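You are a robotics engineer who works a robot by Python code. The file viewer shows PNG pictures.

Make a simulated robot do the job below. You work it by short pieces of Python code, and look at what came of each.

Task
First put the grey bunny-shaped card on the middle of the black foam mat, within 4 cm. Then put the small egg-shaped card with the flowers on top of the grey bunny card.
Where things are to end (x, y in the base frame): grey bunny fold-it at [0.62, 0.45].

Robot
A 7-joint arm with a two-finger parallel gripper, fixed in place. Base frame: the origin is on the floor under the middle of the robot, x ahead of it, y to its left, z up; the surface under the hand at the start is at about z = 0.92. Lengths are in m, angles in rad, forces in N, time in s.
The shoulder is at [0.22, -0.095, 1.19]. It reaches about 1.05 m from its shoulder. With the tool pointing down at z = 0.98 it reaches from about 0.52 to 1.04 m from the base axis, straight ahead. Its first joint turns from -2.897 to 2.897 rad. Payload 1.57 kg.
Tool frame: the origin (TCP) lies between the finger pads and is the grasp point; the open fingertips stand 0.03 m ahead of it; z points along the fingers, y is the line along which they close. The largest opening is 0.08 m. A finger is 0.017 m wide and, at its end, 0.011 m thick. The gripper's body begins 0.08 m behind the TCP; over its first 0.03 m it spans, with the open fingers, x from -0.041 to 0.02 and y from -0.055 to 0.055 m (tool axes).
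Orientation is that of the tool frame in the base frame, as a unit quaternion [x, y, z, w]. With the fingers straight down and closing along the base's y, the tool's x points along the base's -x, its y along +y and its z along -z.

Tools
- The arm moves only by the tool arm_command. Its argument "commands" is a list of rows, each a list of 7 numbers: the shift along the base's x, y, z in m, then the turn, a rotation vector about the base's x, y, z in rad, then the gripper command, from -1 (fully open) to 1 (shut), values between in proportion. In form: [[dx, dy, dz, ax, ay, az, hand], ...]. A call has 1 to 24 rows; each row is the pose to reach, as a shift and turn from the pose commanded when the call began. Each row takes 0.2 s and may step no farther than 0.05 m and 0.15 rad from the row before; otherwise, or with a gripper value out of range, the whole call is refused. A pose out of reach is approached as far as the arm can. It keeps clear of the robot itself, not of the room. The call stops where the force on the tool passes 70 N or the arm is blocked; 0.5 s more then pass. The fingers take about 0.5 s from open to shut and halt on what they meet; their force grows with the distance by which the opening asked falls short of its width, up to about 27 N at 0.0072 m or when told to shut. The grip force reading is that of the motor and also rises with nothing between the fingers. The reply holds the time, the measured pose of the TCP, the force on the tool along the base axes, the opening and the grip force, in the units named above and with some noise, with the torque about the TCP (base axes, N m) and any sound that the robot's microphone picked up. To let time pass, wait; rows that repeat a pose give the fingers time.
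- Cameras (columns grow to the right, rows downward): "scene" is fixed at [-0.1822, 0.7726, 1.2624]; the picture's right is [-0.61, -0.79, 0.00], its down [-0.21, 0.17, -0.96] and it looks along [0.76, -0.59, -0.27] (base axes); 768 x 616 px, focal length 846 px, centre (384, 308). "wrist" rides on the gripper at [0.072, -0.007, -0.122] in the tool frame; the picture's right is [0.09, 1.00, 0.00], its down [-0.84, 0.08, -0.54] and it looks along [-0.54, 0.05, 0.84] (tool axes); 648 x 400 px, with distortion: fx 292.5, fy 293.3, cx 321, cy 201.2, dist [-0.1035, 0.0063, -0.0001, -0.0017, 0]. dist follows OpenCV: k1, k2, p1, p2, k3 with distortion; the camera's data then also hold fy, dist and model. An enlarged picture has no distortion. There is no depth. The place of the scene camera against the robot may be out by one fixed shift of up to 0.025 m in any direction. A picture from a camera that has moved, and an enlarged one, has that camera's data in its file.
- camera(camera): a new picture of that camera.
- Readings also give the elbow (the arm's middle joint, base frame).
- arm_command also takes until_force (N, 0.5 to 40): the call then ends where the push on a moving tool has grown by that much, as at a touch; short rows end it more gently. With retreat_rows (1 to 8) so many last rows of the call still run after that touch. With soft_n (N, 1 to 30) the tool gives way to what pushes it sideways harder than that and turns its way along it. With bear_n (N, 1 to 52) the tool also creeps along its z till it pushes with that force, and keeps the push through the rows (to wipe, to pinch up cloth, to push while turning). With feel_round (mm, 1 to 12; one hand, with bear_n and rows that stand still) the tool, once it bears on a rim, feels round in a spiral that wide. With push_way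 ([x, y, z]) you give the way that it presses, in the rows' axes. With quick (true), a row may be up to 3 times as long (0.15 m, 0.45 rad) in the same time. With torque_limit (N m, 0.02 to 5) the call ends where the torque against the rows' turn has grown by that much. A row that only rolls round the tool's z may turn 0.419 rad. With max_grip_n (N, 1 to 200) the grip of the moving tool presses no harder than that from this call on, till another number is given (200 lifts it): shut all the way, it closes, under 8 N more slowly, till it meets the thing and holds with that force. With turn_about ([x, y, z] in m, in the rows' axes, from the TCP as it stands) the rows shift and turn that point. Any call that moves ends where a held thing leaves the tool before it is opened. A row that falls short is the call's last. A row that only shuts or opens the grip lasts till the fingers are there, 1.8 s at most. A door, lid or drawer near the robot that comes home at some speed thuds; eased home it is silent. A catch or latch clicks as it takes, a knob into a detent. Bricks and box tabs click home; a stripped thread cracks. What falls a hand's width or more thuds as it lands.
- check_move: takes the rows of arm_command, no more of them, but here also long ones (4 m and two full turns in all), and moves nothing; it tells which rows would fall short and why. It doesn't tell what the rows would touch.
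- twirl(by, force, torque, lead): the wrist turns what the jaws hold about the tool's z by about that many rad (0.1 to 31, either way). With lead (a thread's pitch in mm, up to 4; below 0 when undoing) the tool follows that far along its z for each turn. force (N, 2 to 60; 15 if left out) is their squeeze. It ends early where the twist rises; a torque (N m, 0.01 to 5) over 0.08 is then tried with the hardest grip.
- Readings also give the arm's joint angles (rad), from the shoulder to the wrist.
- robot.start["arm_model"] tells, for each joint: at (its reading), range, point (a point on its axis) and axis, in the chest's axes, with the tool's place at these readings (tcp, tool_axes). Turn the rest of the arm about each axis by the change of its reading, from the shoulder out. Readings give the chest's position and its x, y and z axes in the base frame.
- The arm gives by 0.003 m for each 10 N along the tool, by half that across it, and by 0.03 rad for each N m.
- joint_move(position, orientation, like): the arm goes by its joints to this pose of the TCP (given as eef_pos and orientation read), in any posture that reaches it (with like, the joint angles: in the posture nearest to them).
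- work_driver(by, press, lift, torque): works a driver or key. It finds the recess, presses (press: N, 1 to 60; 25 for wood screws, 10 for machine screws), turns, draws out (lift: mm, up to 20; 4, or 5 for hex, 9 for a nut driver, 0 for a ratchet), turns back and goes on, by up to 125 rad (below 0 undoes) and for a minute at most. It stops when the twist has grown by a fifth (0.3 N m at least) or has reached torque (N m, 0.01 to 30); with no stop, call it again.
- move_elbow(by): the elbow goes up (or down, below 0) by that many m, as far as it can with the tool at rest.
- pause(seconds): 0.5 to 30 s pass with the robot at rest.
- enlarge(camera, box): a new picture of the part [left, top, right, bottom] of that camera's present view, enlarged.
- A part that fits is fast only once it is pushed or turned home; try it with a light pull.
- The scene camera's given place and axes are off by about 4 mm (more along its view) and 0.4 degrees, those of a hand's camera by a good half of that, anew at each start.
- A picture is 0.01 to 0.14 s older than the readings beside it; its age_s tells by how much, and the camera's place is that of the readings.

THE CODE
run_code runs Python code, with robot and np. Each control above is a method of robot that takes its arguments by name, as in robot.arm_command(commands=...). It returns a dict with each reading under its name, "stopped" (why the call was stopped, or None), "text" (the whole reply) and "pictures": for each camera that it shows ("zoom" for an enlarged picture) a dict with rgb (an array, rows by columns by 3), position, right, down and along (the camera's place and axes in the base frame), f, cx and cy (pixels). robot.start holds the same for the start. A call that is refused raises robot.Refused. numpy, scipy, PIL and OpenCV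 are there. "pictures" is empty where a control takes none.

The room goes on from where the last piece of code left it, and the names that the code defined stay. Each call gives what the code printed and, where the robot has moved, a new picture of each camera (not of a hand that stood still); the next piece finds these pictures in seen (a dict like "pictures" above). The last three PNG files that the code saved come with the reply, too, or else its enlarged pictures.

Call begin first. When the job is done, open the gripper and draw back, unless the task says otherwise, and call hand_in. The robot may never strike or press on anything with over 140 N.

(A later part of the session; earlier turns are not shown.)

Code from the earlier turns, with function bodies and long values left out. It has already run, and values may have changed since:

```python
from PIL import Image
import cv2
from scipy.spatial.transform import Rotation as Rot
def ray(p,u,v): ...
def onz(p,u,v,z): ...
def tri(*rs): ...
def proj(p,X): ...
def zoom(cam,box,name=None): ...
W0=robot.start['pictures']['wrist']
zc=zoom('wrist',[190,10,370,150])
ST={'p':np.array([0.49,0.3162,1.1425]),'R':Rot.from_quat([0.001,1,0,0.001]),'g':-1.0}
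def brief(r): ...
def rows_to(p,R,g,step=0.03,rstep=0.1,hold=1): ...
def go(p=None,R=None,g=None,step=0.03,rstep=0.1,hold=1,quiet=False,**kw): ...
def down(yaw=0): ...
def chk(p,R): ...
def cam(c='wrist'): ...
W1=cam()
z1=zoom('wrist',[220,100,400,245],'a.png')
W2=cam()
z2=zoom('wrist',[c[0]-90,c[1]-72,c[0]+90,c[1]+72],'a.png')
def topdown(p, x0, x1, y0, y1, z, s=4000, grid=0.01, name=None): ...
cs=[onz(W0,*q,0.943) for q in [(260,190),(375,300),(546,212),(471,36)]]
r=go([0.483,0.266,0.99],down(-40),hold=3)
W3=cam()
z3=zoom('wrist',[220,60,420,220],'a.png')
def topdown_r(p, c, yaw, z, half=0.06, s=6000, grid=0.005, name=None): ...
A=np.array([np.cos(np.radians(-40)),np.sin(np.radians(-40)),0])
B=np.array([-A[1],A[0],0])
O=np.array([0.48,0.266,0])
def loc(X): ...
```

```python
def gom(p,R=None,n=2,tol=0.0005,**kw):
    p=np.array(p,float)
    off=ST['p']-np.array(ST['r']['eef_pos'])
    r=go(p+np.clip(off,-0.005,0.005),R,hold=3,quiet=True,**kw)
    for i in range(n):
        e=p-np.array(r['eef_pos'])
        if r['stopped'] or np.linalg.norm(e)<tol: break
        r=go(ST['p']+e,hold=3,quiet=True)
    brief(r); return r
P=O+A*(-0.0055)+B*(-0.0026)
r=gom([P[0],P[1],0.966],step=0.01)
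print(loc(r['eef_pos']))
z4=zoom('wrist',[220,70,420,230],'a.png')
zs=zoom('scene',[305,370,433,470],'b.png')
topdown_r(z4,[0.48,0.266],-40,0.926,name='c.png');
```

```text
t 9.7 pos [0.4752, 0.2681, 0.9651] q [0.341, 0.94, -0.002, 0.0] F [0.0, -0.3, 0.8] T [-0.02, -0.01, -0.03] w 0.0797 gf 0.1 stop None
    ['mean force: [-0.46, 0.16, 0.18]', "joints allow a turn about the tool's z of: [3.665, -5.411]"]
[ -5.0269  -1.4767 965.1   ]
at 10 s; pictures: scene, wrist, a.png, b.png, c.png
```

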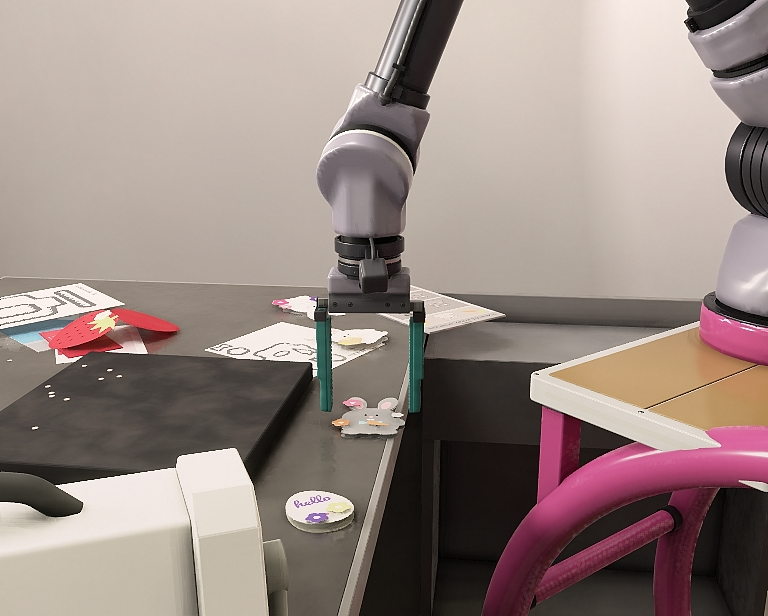

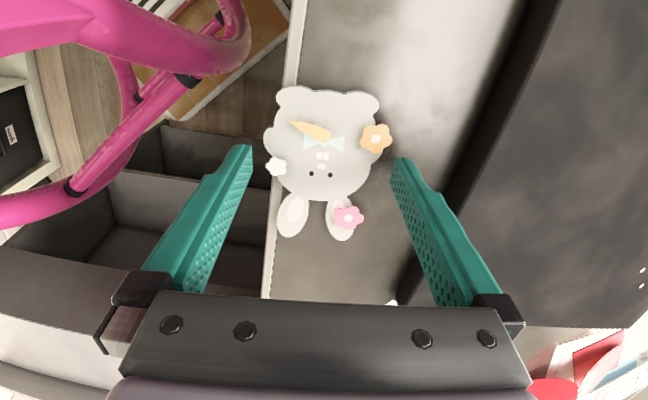

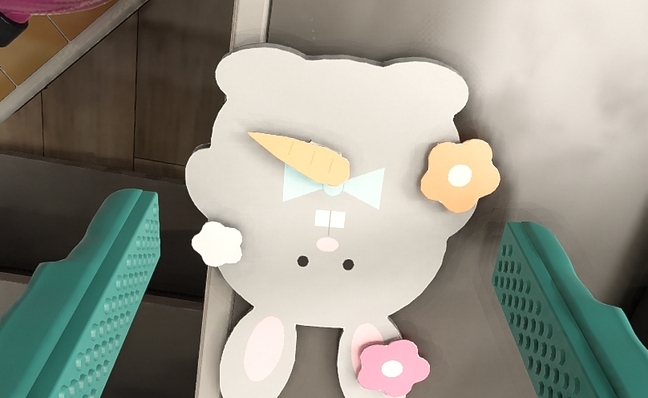

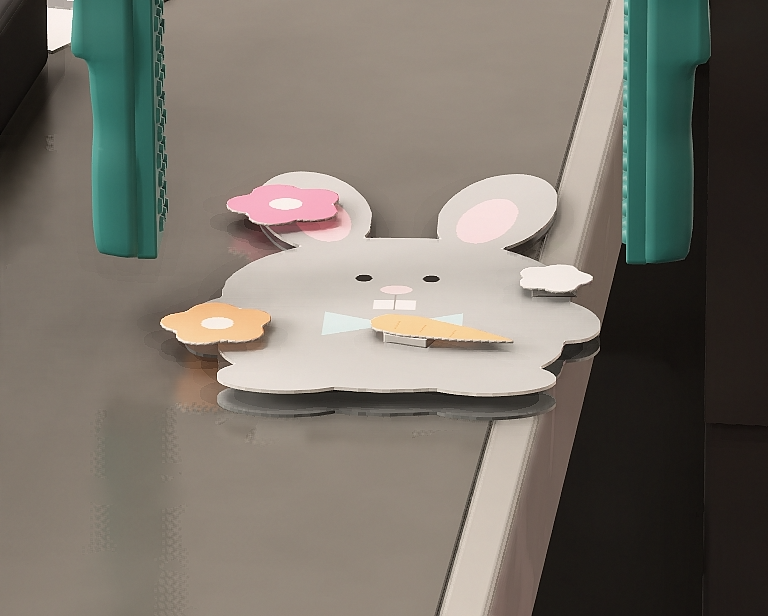

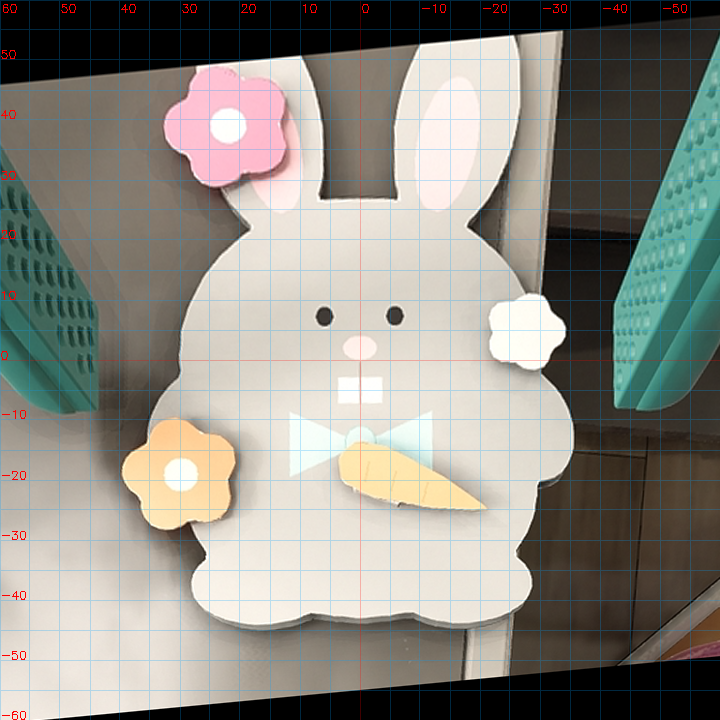

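```python
print(ST['p'])
p0=ST['p'].copy()
r=go(p0+[0,0,-0.010],step=0.004,hold=2,until_force=2.5)
zs=zoom('scene',[305,370,433,470],'a.png')
if not r['stopped']:
    r=go(ST['p']+[0,0,-0.009],step=0.001,hold=1,until_force=2.5)
r2=robot.pause(seconds=0.6); brief(r2)
zs=zoom('scene',[305,370,433,470],'b.png')
z5=zoom('wrist',[220,80,420,240],'c.png')
```

```text
[0.477  0.2676 0.9642]
t 10.9 pos [0.4746, 0.2672, 0.9548] q [0.341, 0.94, -0.002, 0.0] F [0.6, 0.3, -0.1] T [0.05, 0.01, 0.0] w 0.0797 gf 0.0 stop None
    ['mean force: [0.53, -0.13, 0.19]', "joints allow a turn about the tool's z of: [3.665, -5.411]"]
t 12.9 pos [0.4764, 0.2666, 0.9503] q [0.341, 0.94, -0.002, 0.0] F [1.0, 0.0, -0.6] T [0.01, 0.0, -0.01] w 0.0797 gf 0.1 stop stopped in row 7: the force on the tool changed by as much as was asked; the commanded pose now lies on the row's line, as far along as the tool got
    ["joints allow a turn about the tool's z of: [3.665, -5.411]", "stopped in row 7: the force on the tool changed by as much as was asked; the commanded pose now lies on the row's line, as far along as the tool got"]
t 13.5 pos [0.4759, 0.2667, 0.9503] q [0.341, 0.94, -0.002, 0.0] F [-0.9, 0.5, -0.1] T [0.01, -0.03, 0.01] w 0.0797 gf 0.1 stop None
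    ['mean force: [0.01, 0.37, 0.43]']
at 14 s; pictures: scene, wrist, a.png, b.png, c.png
```

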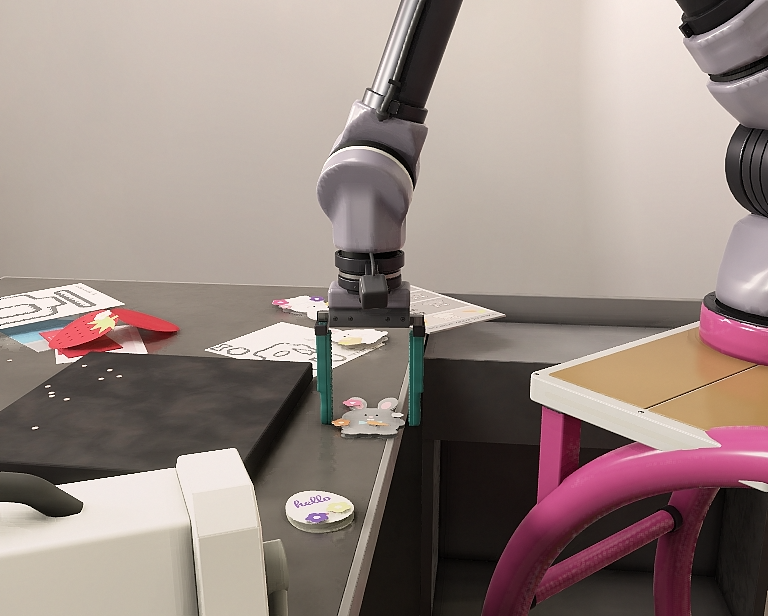

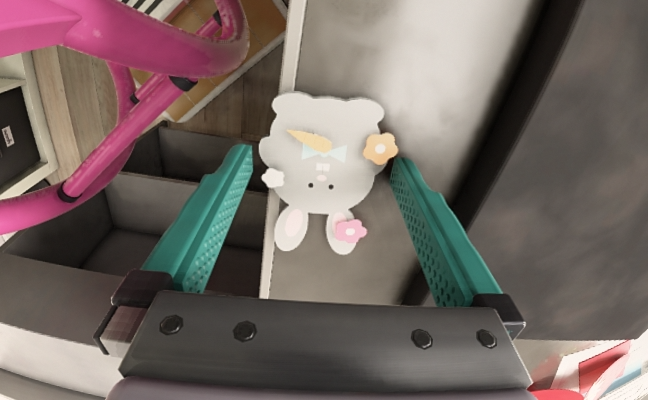

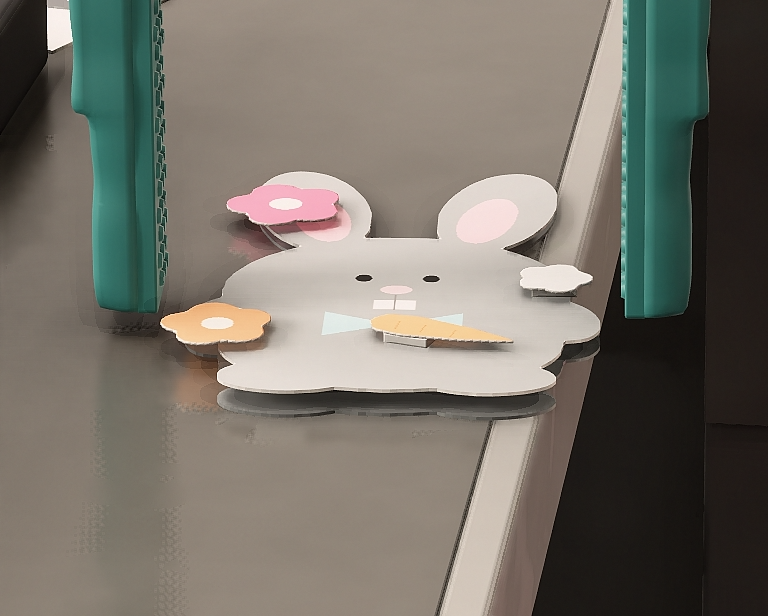

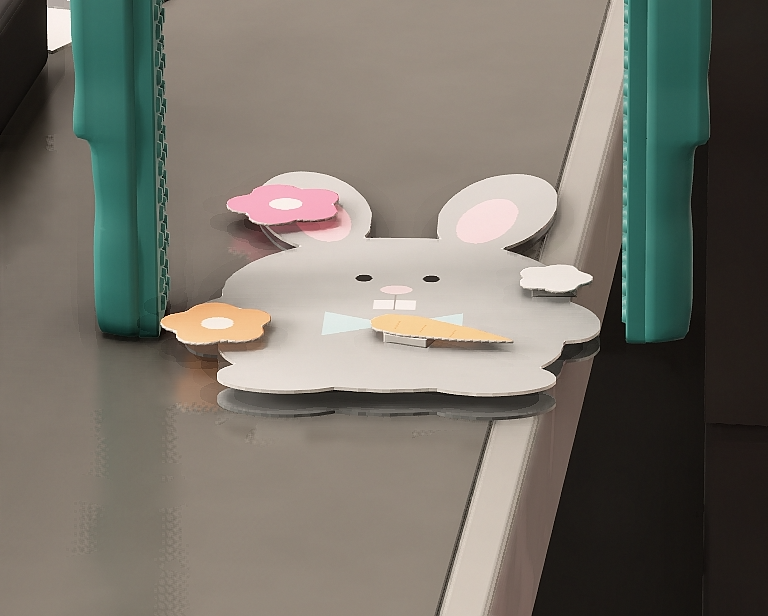

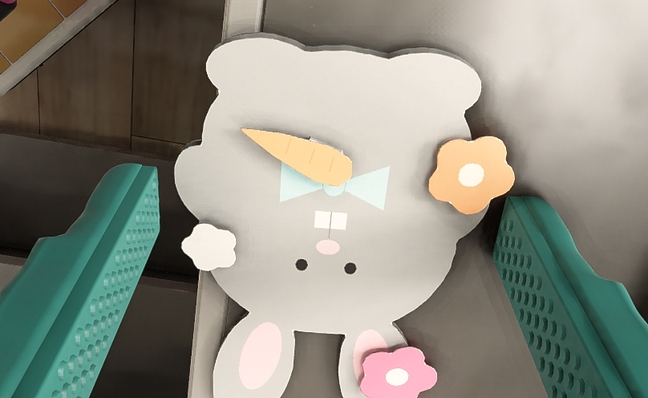

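```python
r=go(ST['p']+A*(-0.001)+[0,0,0.0005],hold=2)
r=go(g=1.0,hold=7,max_grip_n=5)
zs=zoom('scene',[305,370,433,470],'b.png')
z6=zoom('wrist',[220,80,420,240],'c.png')
```

```text
t 14.2 pos [0.4739, 0.2673, 0.9502] q [0.341, 0.94, -0.002, 0.0] F [0.6, -0.4, -0.4] T [0.0, 0.02, 0.0] w 0.0797 gf 0.0 stop None
    ['mean force: [0.23, -0.26, 0.01]', "joints allow a turn about the tool's z of: [3.665, -5.411]"]
t 17.2 pos [0.4738, 0.2676, 0.9503] q [0.341, 0.94, 0.0, -0.001] F [0.1, 0.7, -0.3] T [0.0, 0.0, 0.0] w 0.0722 gf 3.7 stop None
    ['mean force: [0.12, 0.08, 0.09]', "joints allow a turn about the tool's z of: [3.665, -5.411]"]
at 17 s; pictures: scene, wrist, b.png, c.png
```

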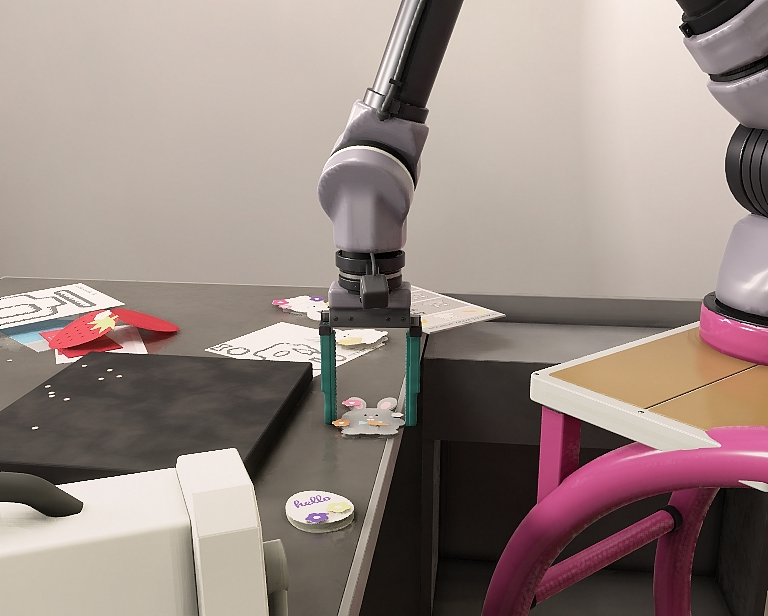

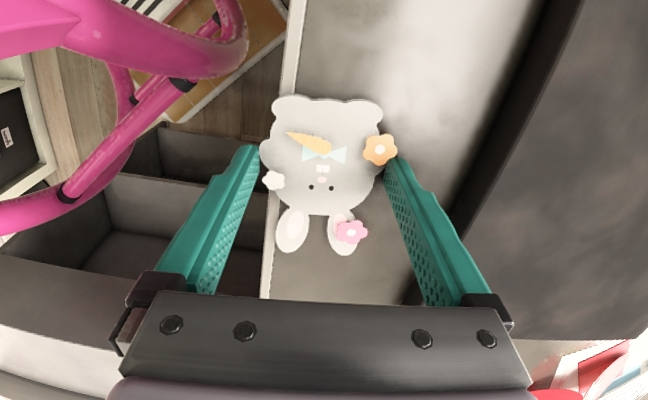

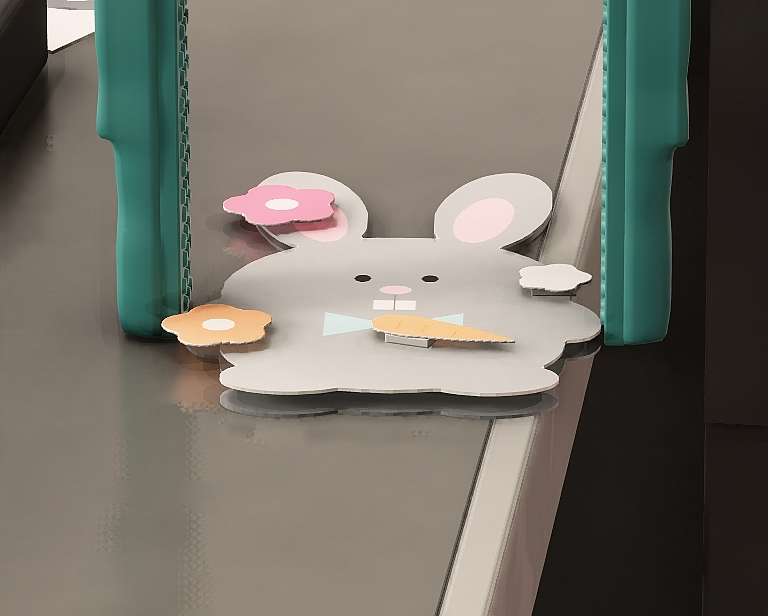

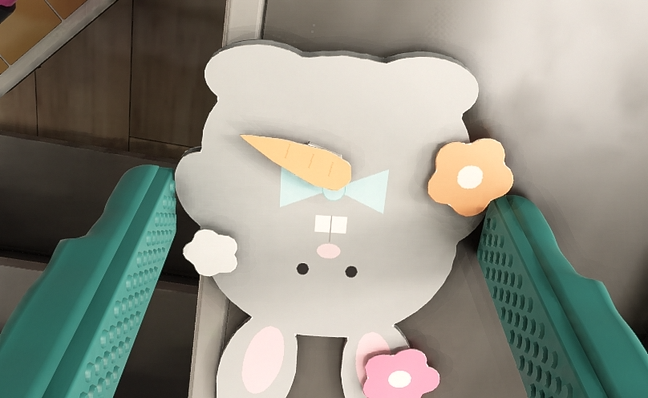

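```python
r=go(ST['p']+[0,0,0.004],step=0.002,hold=1)
r=go(ST['p']+B*0.012+[0,0,0.008],step=0.004,hold=2)
zs=zoom('scene',[295,360,423,460],'b.png')
z7=zoom('wrist',[220,80,420,240],'c.png')
```

```text
t 18.2 pos [0.4737, 0.2684, 0.9546] q [0.341, 0.94, 0.0, -0.001] F [-0.3, 1.1, -0.9] T [0.01, -0.03, 0.02] w 0.0722 gf 3.4 stop None
    ["joints allow a turn about the tool's z of: [3.665, -5.411]"]
t 19.5 pos [0.4822, 0.2766, 0.9622] q [0.341, 0.94, 0.0, -0.001] F [0.0, -0.1, -0.3] T [-0.01, -0.02, -0.02] w 0.0722 gf 3.4 stop None
    ['mean force: [-0.2, -0.13, -0.16]', "joints allow a turn about the tool's z of: [3.665, -5.411]"]
at 20 s; pictures: scene, wrist, b.png, c.png
```

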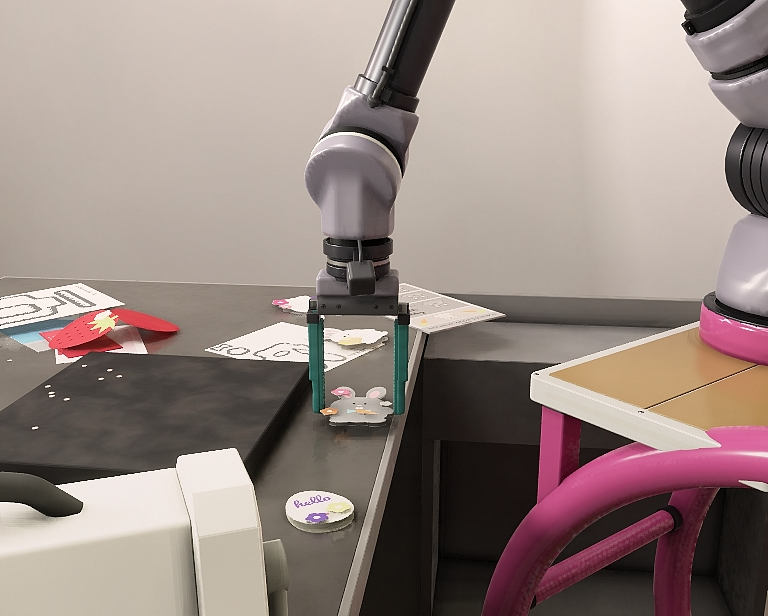

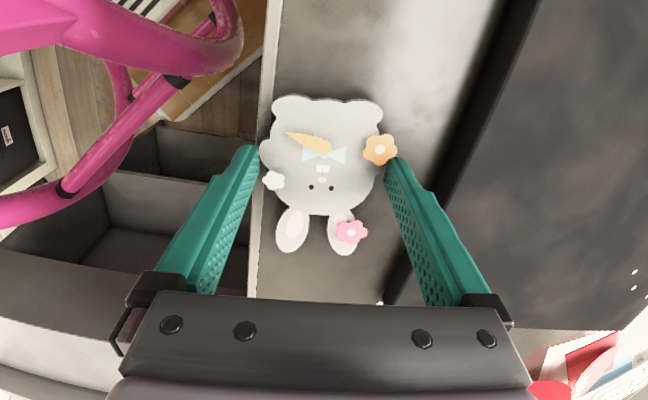

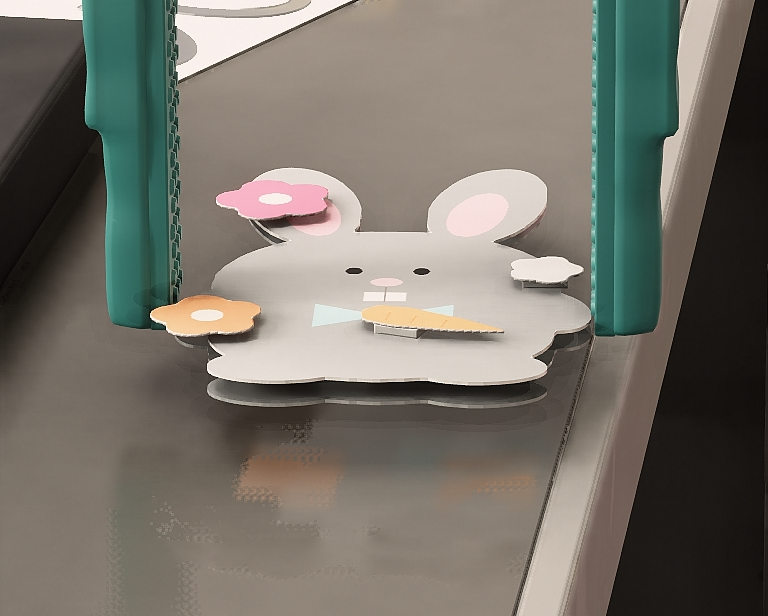

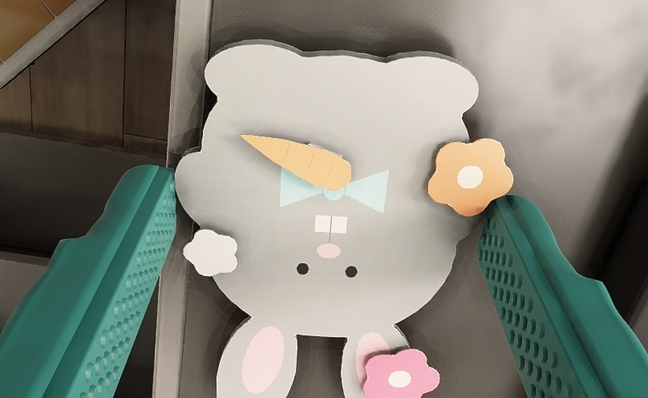

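```python
chk([0.613,0.454,0.995],down(-40))
r=go([ST['p'][0],ST['p'][1],0.998],step=0.01,hold=1)
r=go([0.613,0.454,0.998],step=0.015,hold=2)
r=go([0.613,0.454,0.986],step=0.006,hold=2)
S1=cam('scene'); W8=cam()
z8=zoom('wrist',[220,80,420,240],'c.png')
zs=zoom('scene',[80,340,240,468],'b.png')
```

```text
every row is in reach
t 20.7 pos [0.4812, 0.2768, 0.998] q [0.342, 0.94, 0.001, 0.0] F [-0.5, -0.5, -0.3] T [-0.01, 0.01, 0.01] w 0.0722 gf 2.6 stop None
    ["joints allow a turn about the tool's z of: [3.665, -5.236]"]
t 24.2 pos [0.6109, 0.4551, 0.997] q [0.341, 0.94, 0.0, -0.001] F [-0.3, -0.4, -0.7] T [0.02, 0.02, -0.01] w 0.0722 gf 2.9 stop None
    ['mean force: [0.49, 0.66, 0.31]', "joints allow a turn about the tool's z of: [3.142, -4.887]"]
t 25.3 pos [0.612, 0.4552, 0.985] q [0.341, 0.94, 0.0, -0.001] F [-0.7, 0.2, -0.4] T [0.0, 0.02, 0.0] w 0.0722 gf 2.9 stop None
    ['mean force: [-0.49, -0.39, -0.08]', "joints allow a turn about the tool's z of: [3.142, -4.887]"]
at 25 s; pictures: scene, wrist, c.png, b.png
```

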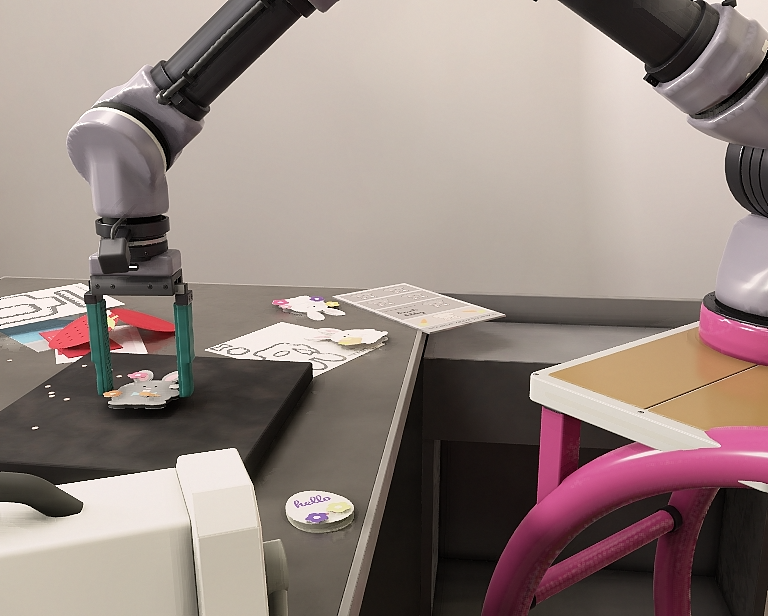

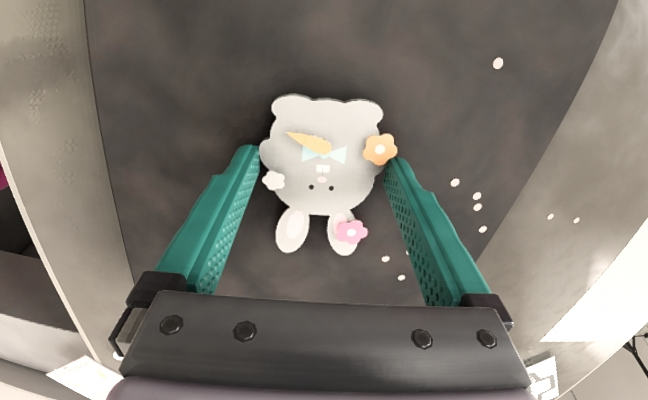

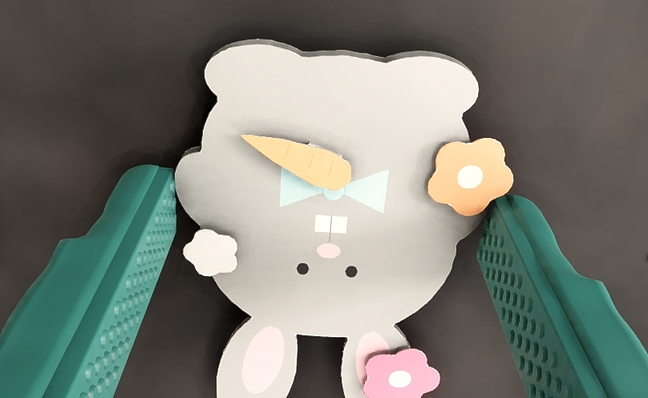

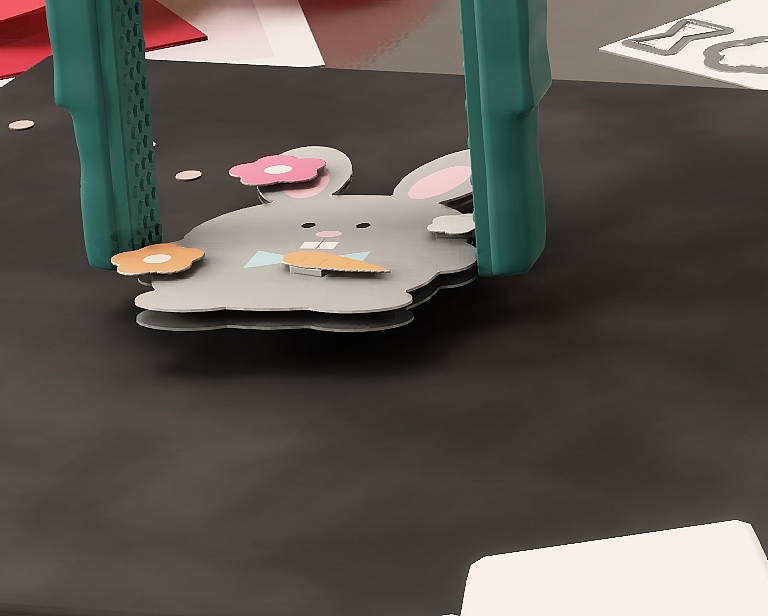

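```python
r=go(ST['p']+[0,0,-0.007],step=0.003,hold=1,until_force=2.5)
if not r['stopped']:
    r=go(ST['p']+[0,0,-0.011],step=0.001,hold=1,until_force=2.5)
r2=robot.pause(seconds=0.6); brief(r2)
z8=zoom('wrist',[220,80,420,240],'c.png')
zs=zoom('scene',[80,340,240,468],'b.png')
```

```text
t 26.3 pos [0.6122, 0.4549, 0.9772] q [0.341, 0.94, 0.0, 0.0] F [-0.5, 0.6, 0.7] T [0.02, 0.03, -0.03] w 0.0722 gf 2.6 stop None
    ["joints allow a turn about the tool's z of: [3.142, -4.887]"]
t 28.3 pos [0.6114, 0.4551, 0.973] q [0.342, 0.94, 0.0, -0.001] F [1.3, -0.2, 0.6] T [-0.01, -0.03, 0.0] w 0.0719 gf 9.8 stop stopped in row 7: the force on the tool changed by as much as was asked; the commanded pose now lies on the row's line, as far along as the tool got
    ["joints allow a turn about the tool's z of: [3.142, -4.887]", "stopped in row 7: the force on the tool changed by as much as was asked; the commanded pose now lies on the row's line, as far along as the tool got"]
t 28.9 pos [0.6113, 0.4552, 0.973] q [0.342, 0.94, 0.0, -0.001] F [-0.2, 0.1, 1.5] T [0.04, 0.0, 0.0] w 0.0719 gf 5.0 stop None
    ['mean force: [0.4, -0.47, 0.96]']
at 29 s; pictures: scene, wrist, c.png, b.png
```

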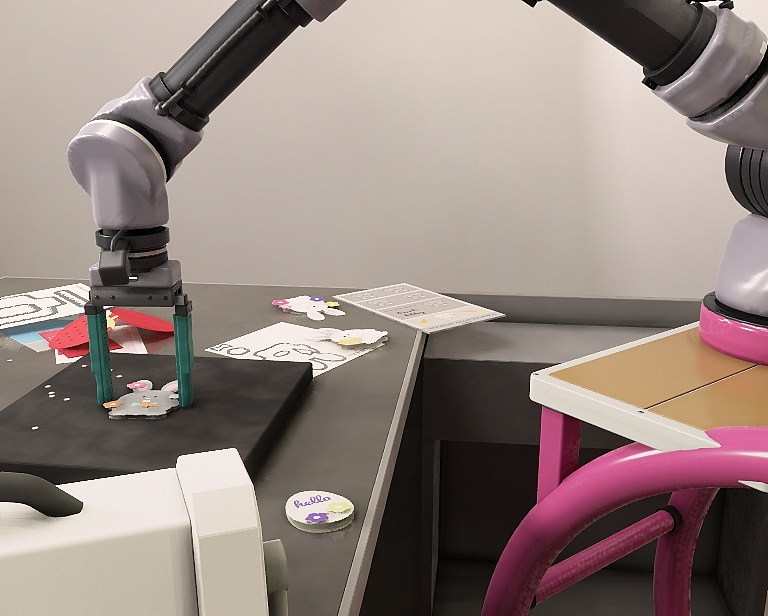

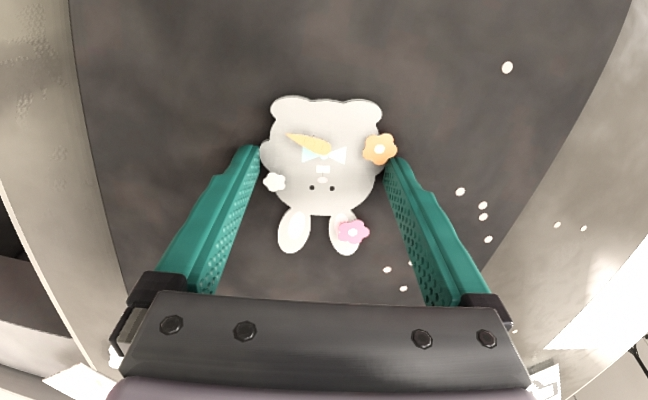

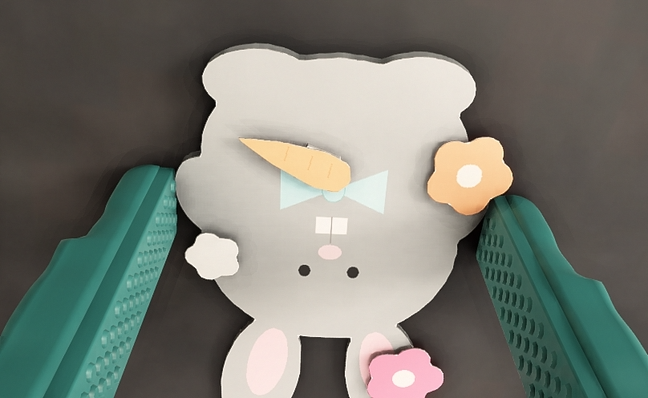

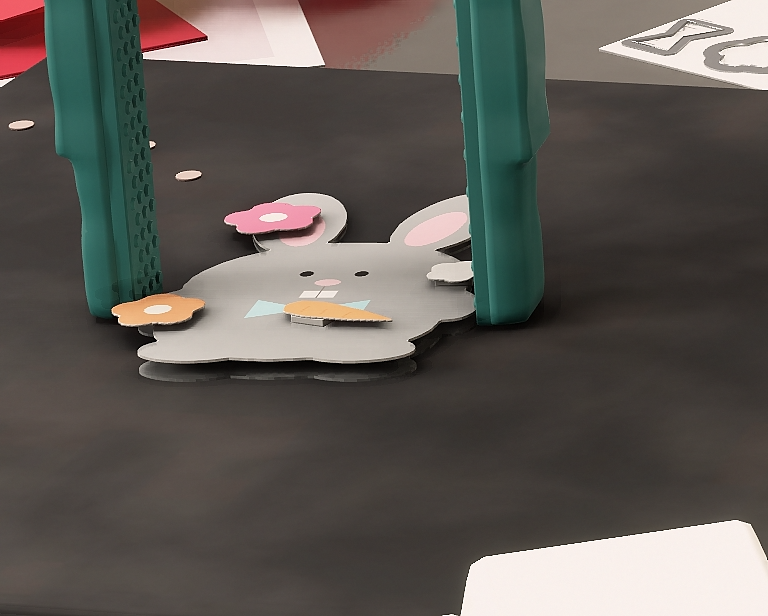

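```python
r=go(ST['p']+[0,0,0.0003],g=-1.0,hold=6)
zs=zoom('scene',[80,340,240,468],'a.png')
r=go(ST['p']+[0,0,0.016],step=0.004,hold=1)
r=go(ST['p']+[0,0,0.03],step=0.015,hold=3)
z9=zoom('wrist',[220,60,420,220],'b.png')
topdown_r(z9,[0.617,0.45],-40,0.9485,half=0.065,s=5500,name='c.png');
```

```text
t 30.8 pos [0.6112, 0.4546, 0.9734] q [0.342, 0.94, 0.0, -0.001] F [0.0, 0.0, -0.2] T [-0.02, -0.02, 0.0] w 0.08 gf 0.0 stop None
    ['mean force: [0.06, -0.17, 0.07]', "joints allow a turn about the tool's z of: [3.142, -4.887]"]
t 32.3 pos [0.61, 0.4554, 0.9903] q [0.342, 0.94, 0.0, -0.001] F [0.5, 0.0, -0.2] T [0.02, 0.0, 0.01] w 0.08 gf 0.1 stop None
    ["joints allow a turn about the tool's z of: [3.142, -4.887]"]
t 33.4 pos [0.6115, 0.4547, 1.018] q [0.342, 0.94, 0.0, -0.001] F [0.1, -0.3, 0.4] T [0.01, 0.01, -0.01] w 0.08 gf 0.0 stop None
    ['mean force: [0.22, -0.07, 0.43]', "joints allow a turn about the tool's z of: [3.316, -4.712]"]
at 33 s; pictures: scene, wrist, a.png, b.png, c.png
```

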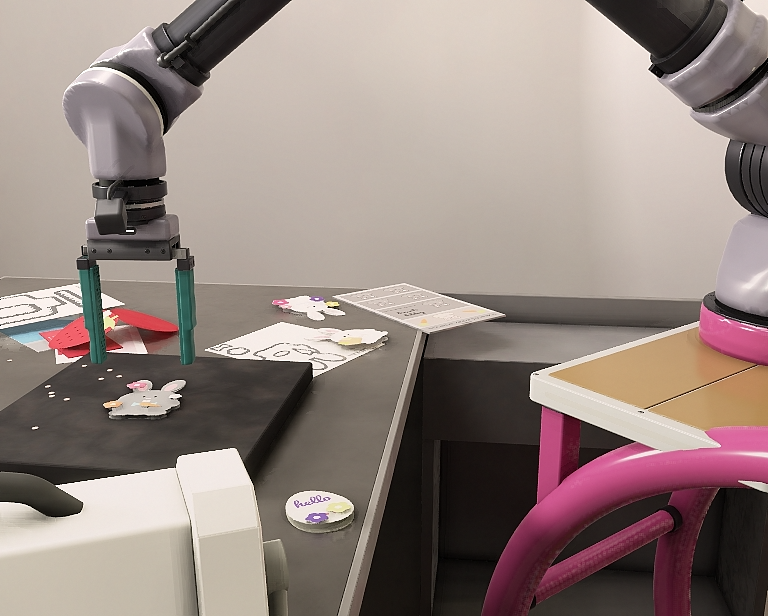

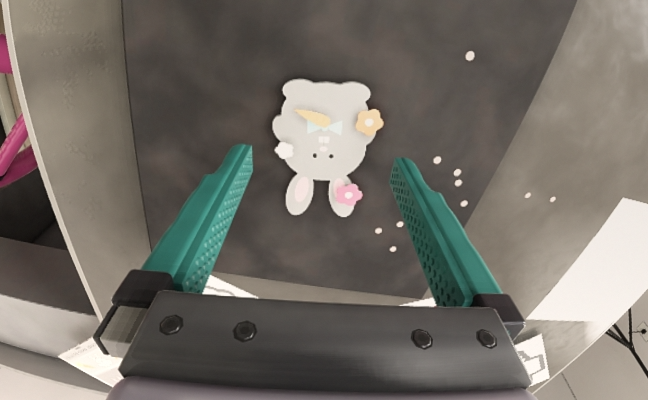

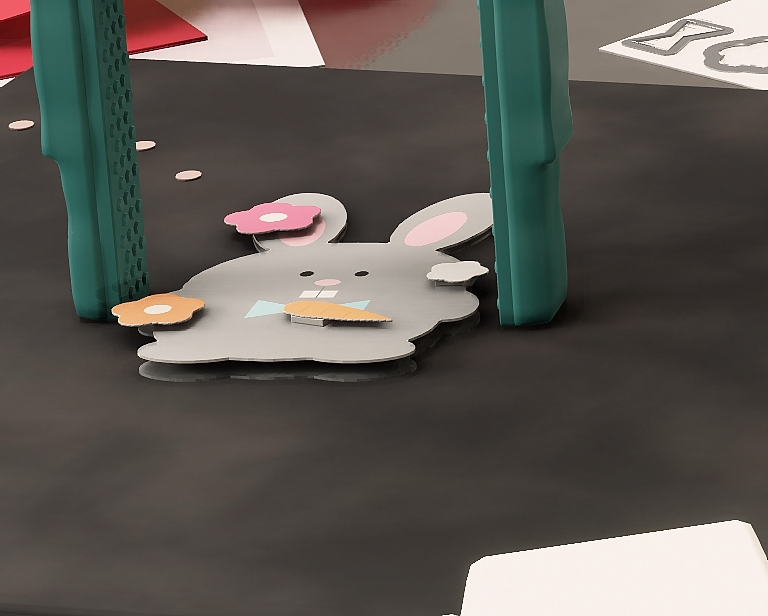

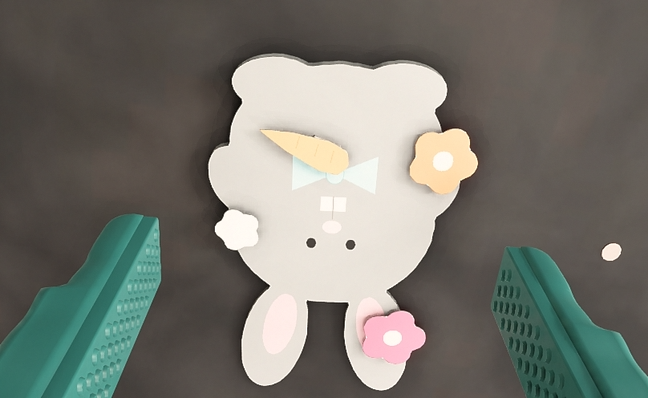

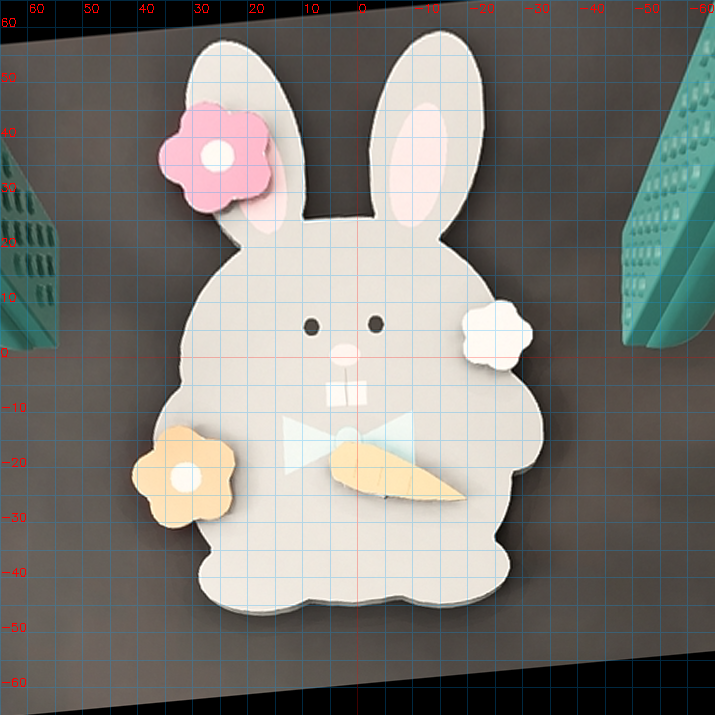

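```python
chk([0.36,0.40,1.09],down(-12))
chk([0.352,0.416,0.95],down(-12))
r=go([0.58,0.44,1.09],hold=0)
r=go([0.37,0.39,1.09],down(-12),hold=3)
print(r['joint angles'],r['elbow'])
W10=cam()
```

```text
every row is in reach
every row is in reach
t 34.6 pos [0.5806, 0.4394, 1.0906] q [0.342, 0.94, 0.0, -0.001] F [-0.6, 0.1, 0.2] T [-0.02, 0.01, 0.01] w 0.08 gf 0.0 stop None
    ["joints allow a turn about the tool's z of: [3.316, -4.712]"]
t 36.9 pos [0.3712, 0.3903, 1.0913] q [0.104, 0.995, 0.0, -0.002] F [-0.4, 0.6, 0.2] T [0.03, 0.0, 0.0] w 0.08 gf 0.1 stop None
    ['mean force: [-0.16, -0.19, -0.14]', "joints allow a turn about the tool's z of: [2.618, -4.887]"]
[-1.328, 0.421, -0.073, 1.97, -0.183, 0.876, 1.206] [0.2739, 0.1099, 1.5676]
at 37 s; pictures: scene, wrist
```

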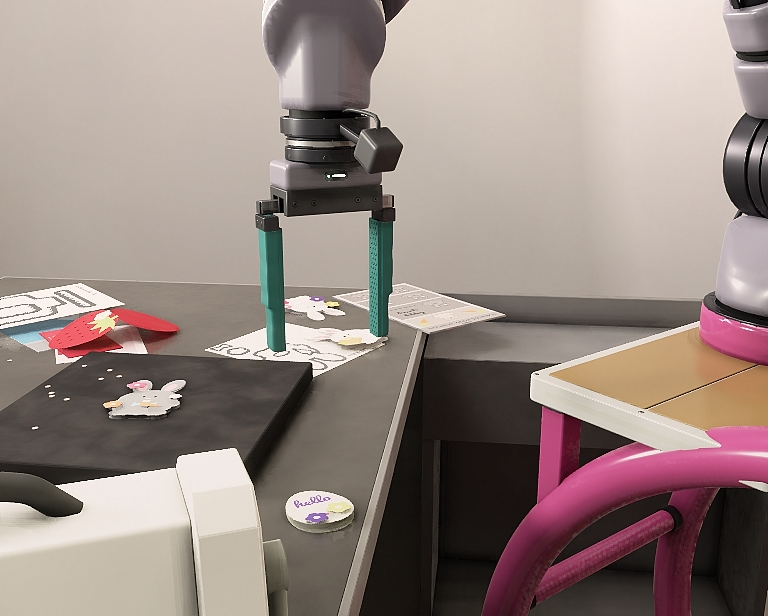

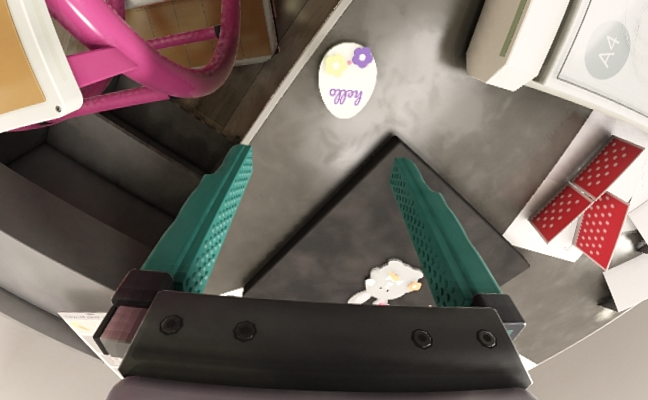

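```python
ze0=zoom('wrist',[280,25,420,135])
topdown_r(ze0,[0.352,0.416],-12,0.928,half=0.055,s=6000,name='a.png');
r=go([0.355,0.415,1.0],down(-12),step=0.015,hold=3)
ze1=zoom('wrist',[220,50,420,210],'b.png')
topdown_r(ze1,[0.352,0.416],-12,0.928,half=0.055,s=6000,name='c.png');
```

```text
t 39.0 pos [0.3565, 0.4152, 0.9988] q [0.104, 0.995, -0.001, -0.002] F [0.1, -0.2, -0.5] T [0.01, -0.04, -0.02] w 0.08 gf 0.1 stop None
    ['mean force: [-0.23, -0.16, 0.17]', "joints allow a turn about the tool's z of: [2.618, -5.061]"]
at 39 s; pictures: scene, wrist, a.png, b.png, c.png
```

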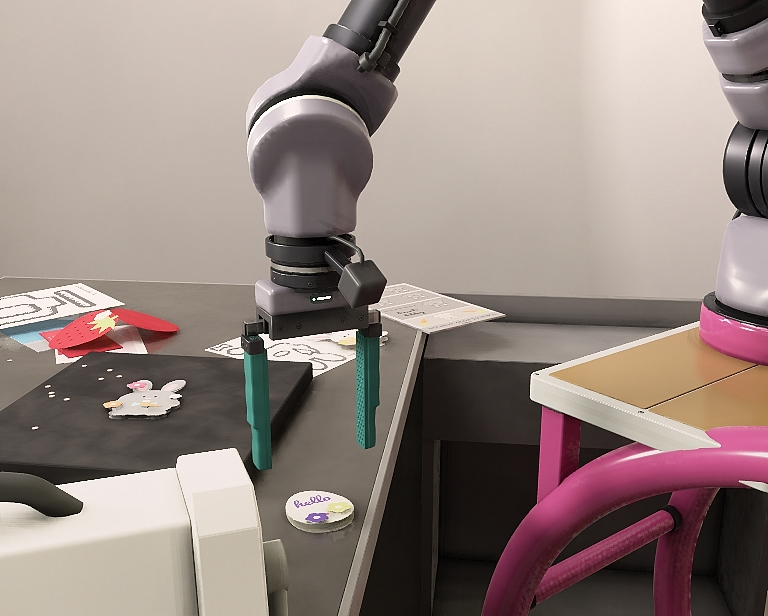

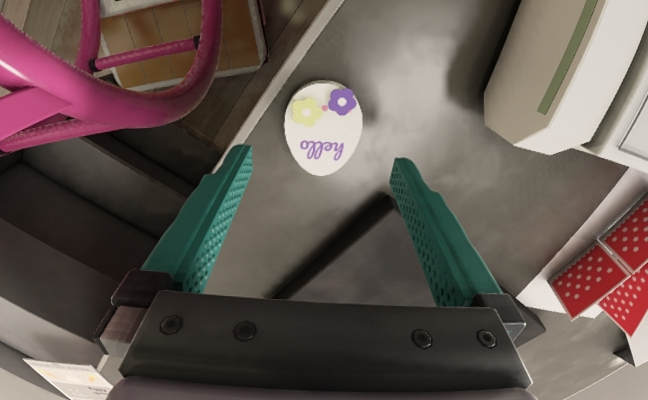

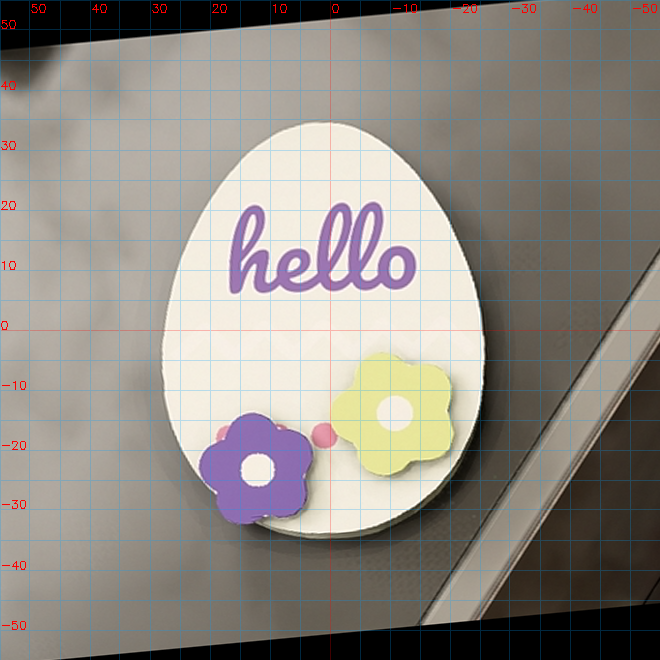

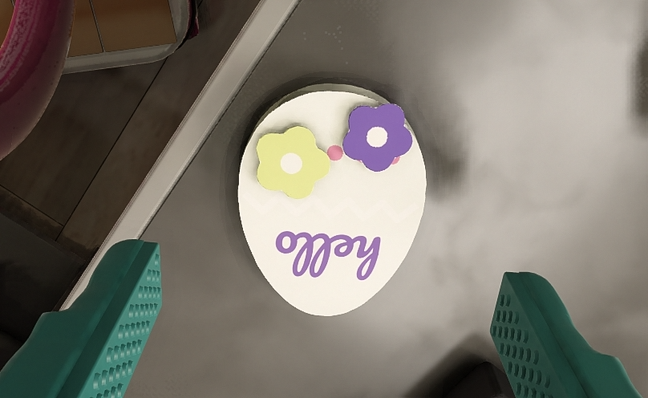

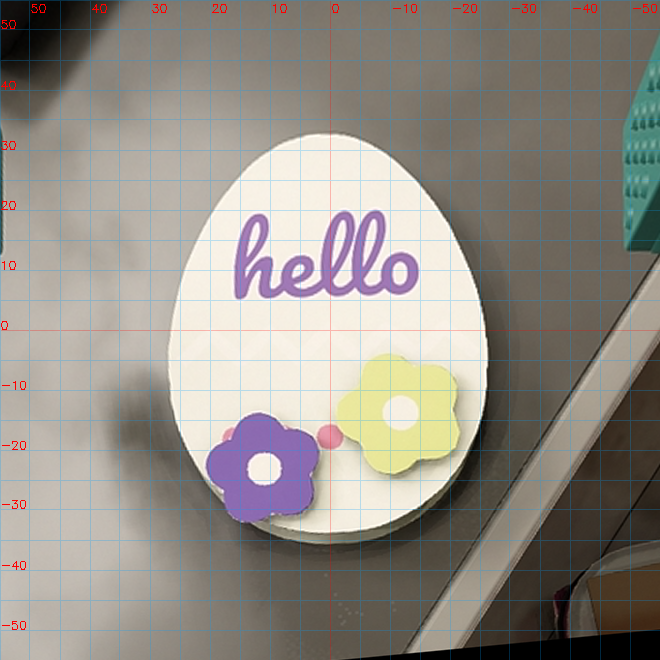

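```python
A2=np.array([np.cos(np.radians(-12)),np.sin(np.radians(-12)),0]); B2=np.array([-A2[1],A2[0],0]); O2=np.array([0.352,0.416,0])
P=O2+A2*(-0.004)+B2*(-0.0007)
r=gom([P[0],P[1],0.968],step=0.008,g=-0.75,n=1)
ze2=zoom('wrist',[220,70,420,230])
topdown_r(ze2,[0.352,0.416],-12,0.928,half=0.055,s=6000,name='a.png');
r=go(ST['p']+[0,0,-0.012],step=0.004,hold=1,until_force=2.5)
if not r['stopped']:
    r=go(ST['p']+[0,0,-0.009],step=0.001,hold=1,until_force=2.5)
zs=zoom('scene',[250,450,398,565],'b.png')
ze3=zoom('wrist',[220,80,420,240],'c.png')
```

```text
t 41.4 pos [0.3475, 0.4167, 0.9687] q [0.104, 0.995, 0.0, -0.001] F [0.2, -0.5, 0.5] T [-0.02, 0.01, -0.01] w 0.0701 gf 0.0 stop None
    ['mean force: [0.05, 0.01, 0.4]', "joints allow a turn about the tool's z of: [2.618, -5.061]"]
t 42.7 pos [0.348, 0.4169, 0.9561] q [0.104, 0.995, 0.0, -0.001] F [-0.4, -0.2, -0.5] T [0.0, 0.01, 0.0] w 0.0701 gf 0.0 stop None
    ["joints allow a turn about the tool's z of: [3.316, -5.061]"]
t 45.0 pos [0.3484, 0.4179, 0.9503] q [0.104, 0.995, 0.0, -0.001] F [0.2, -0.1, 0.5] T [-0.06, -0.04, 0.02] w 0.0701 gf 0.1 stop stopped in row 9: the force on the tool changed by as much as was asked; the commanded pose now lies on the row's line, as far along as the tool got
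    ["joints allow a turn about the tool's z of: [3.316, -5.061]", "stopped in row 9: the force on the tool changed by as much as was asked; the commanded pose now lies on the row's line, as far along as the tool got"]
at 45 s; pictures: scene, wrist, a.png, b.png, c.png
```

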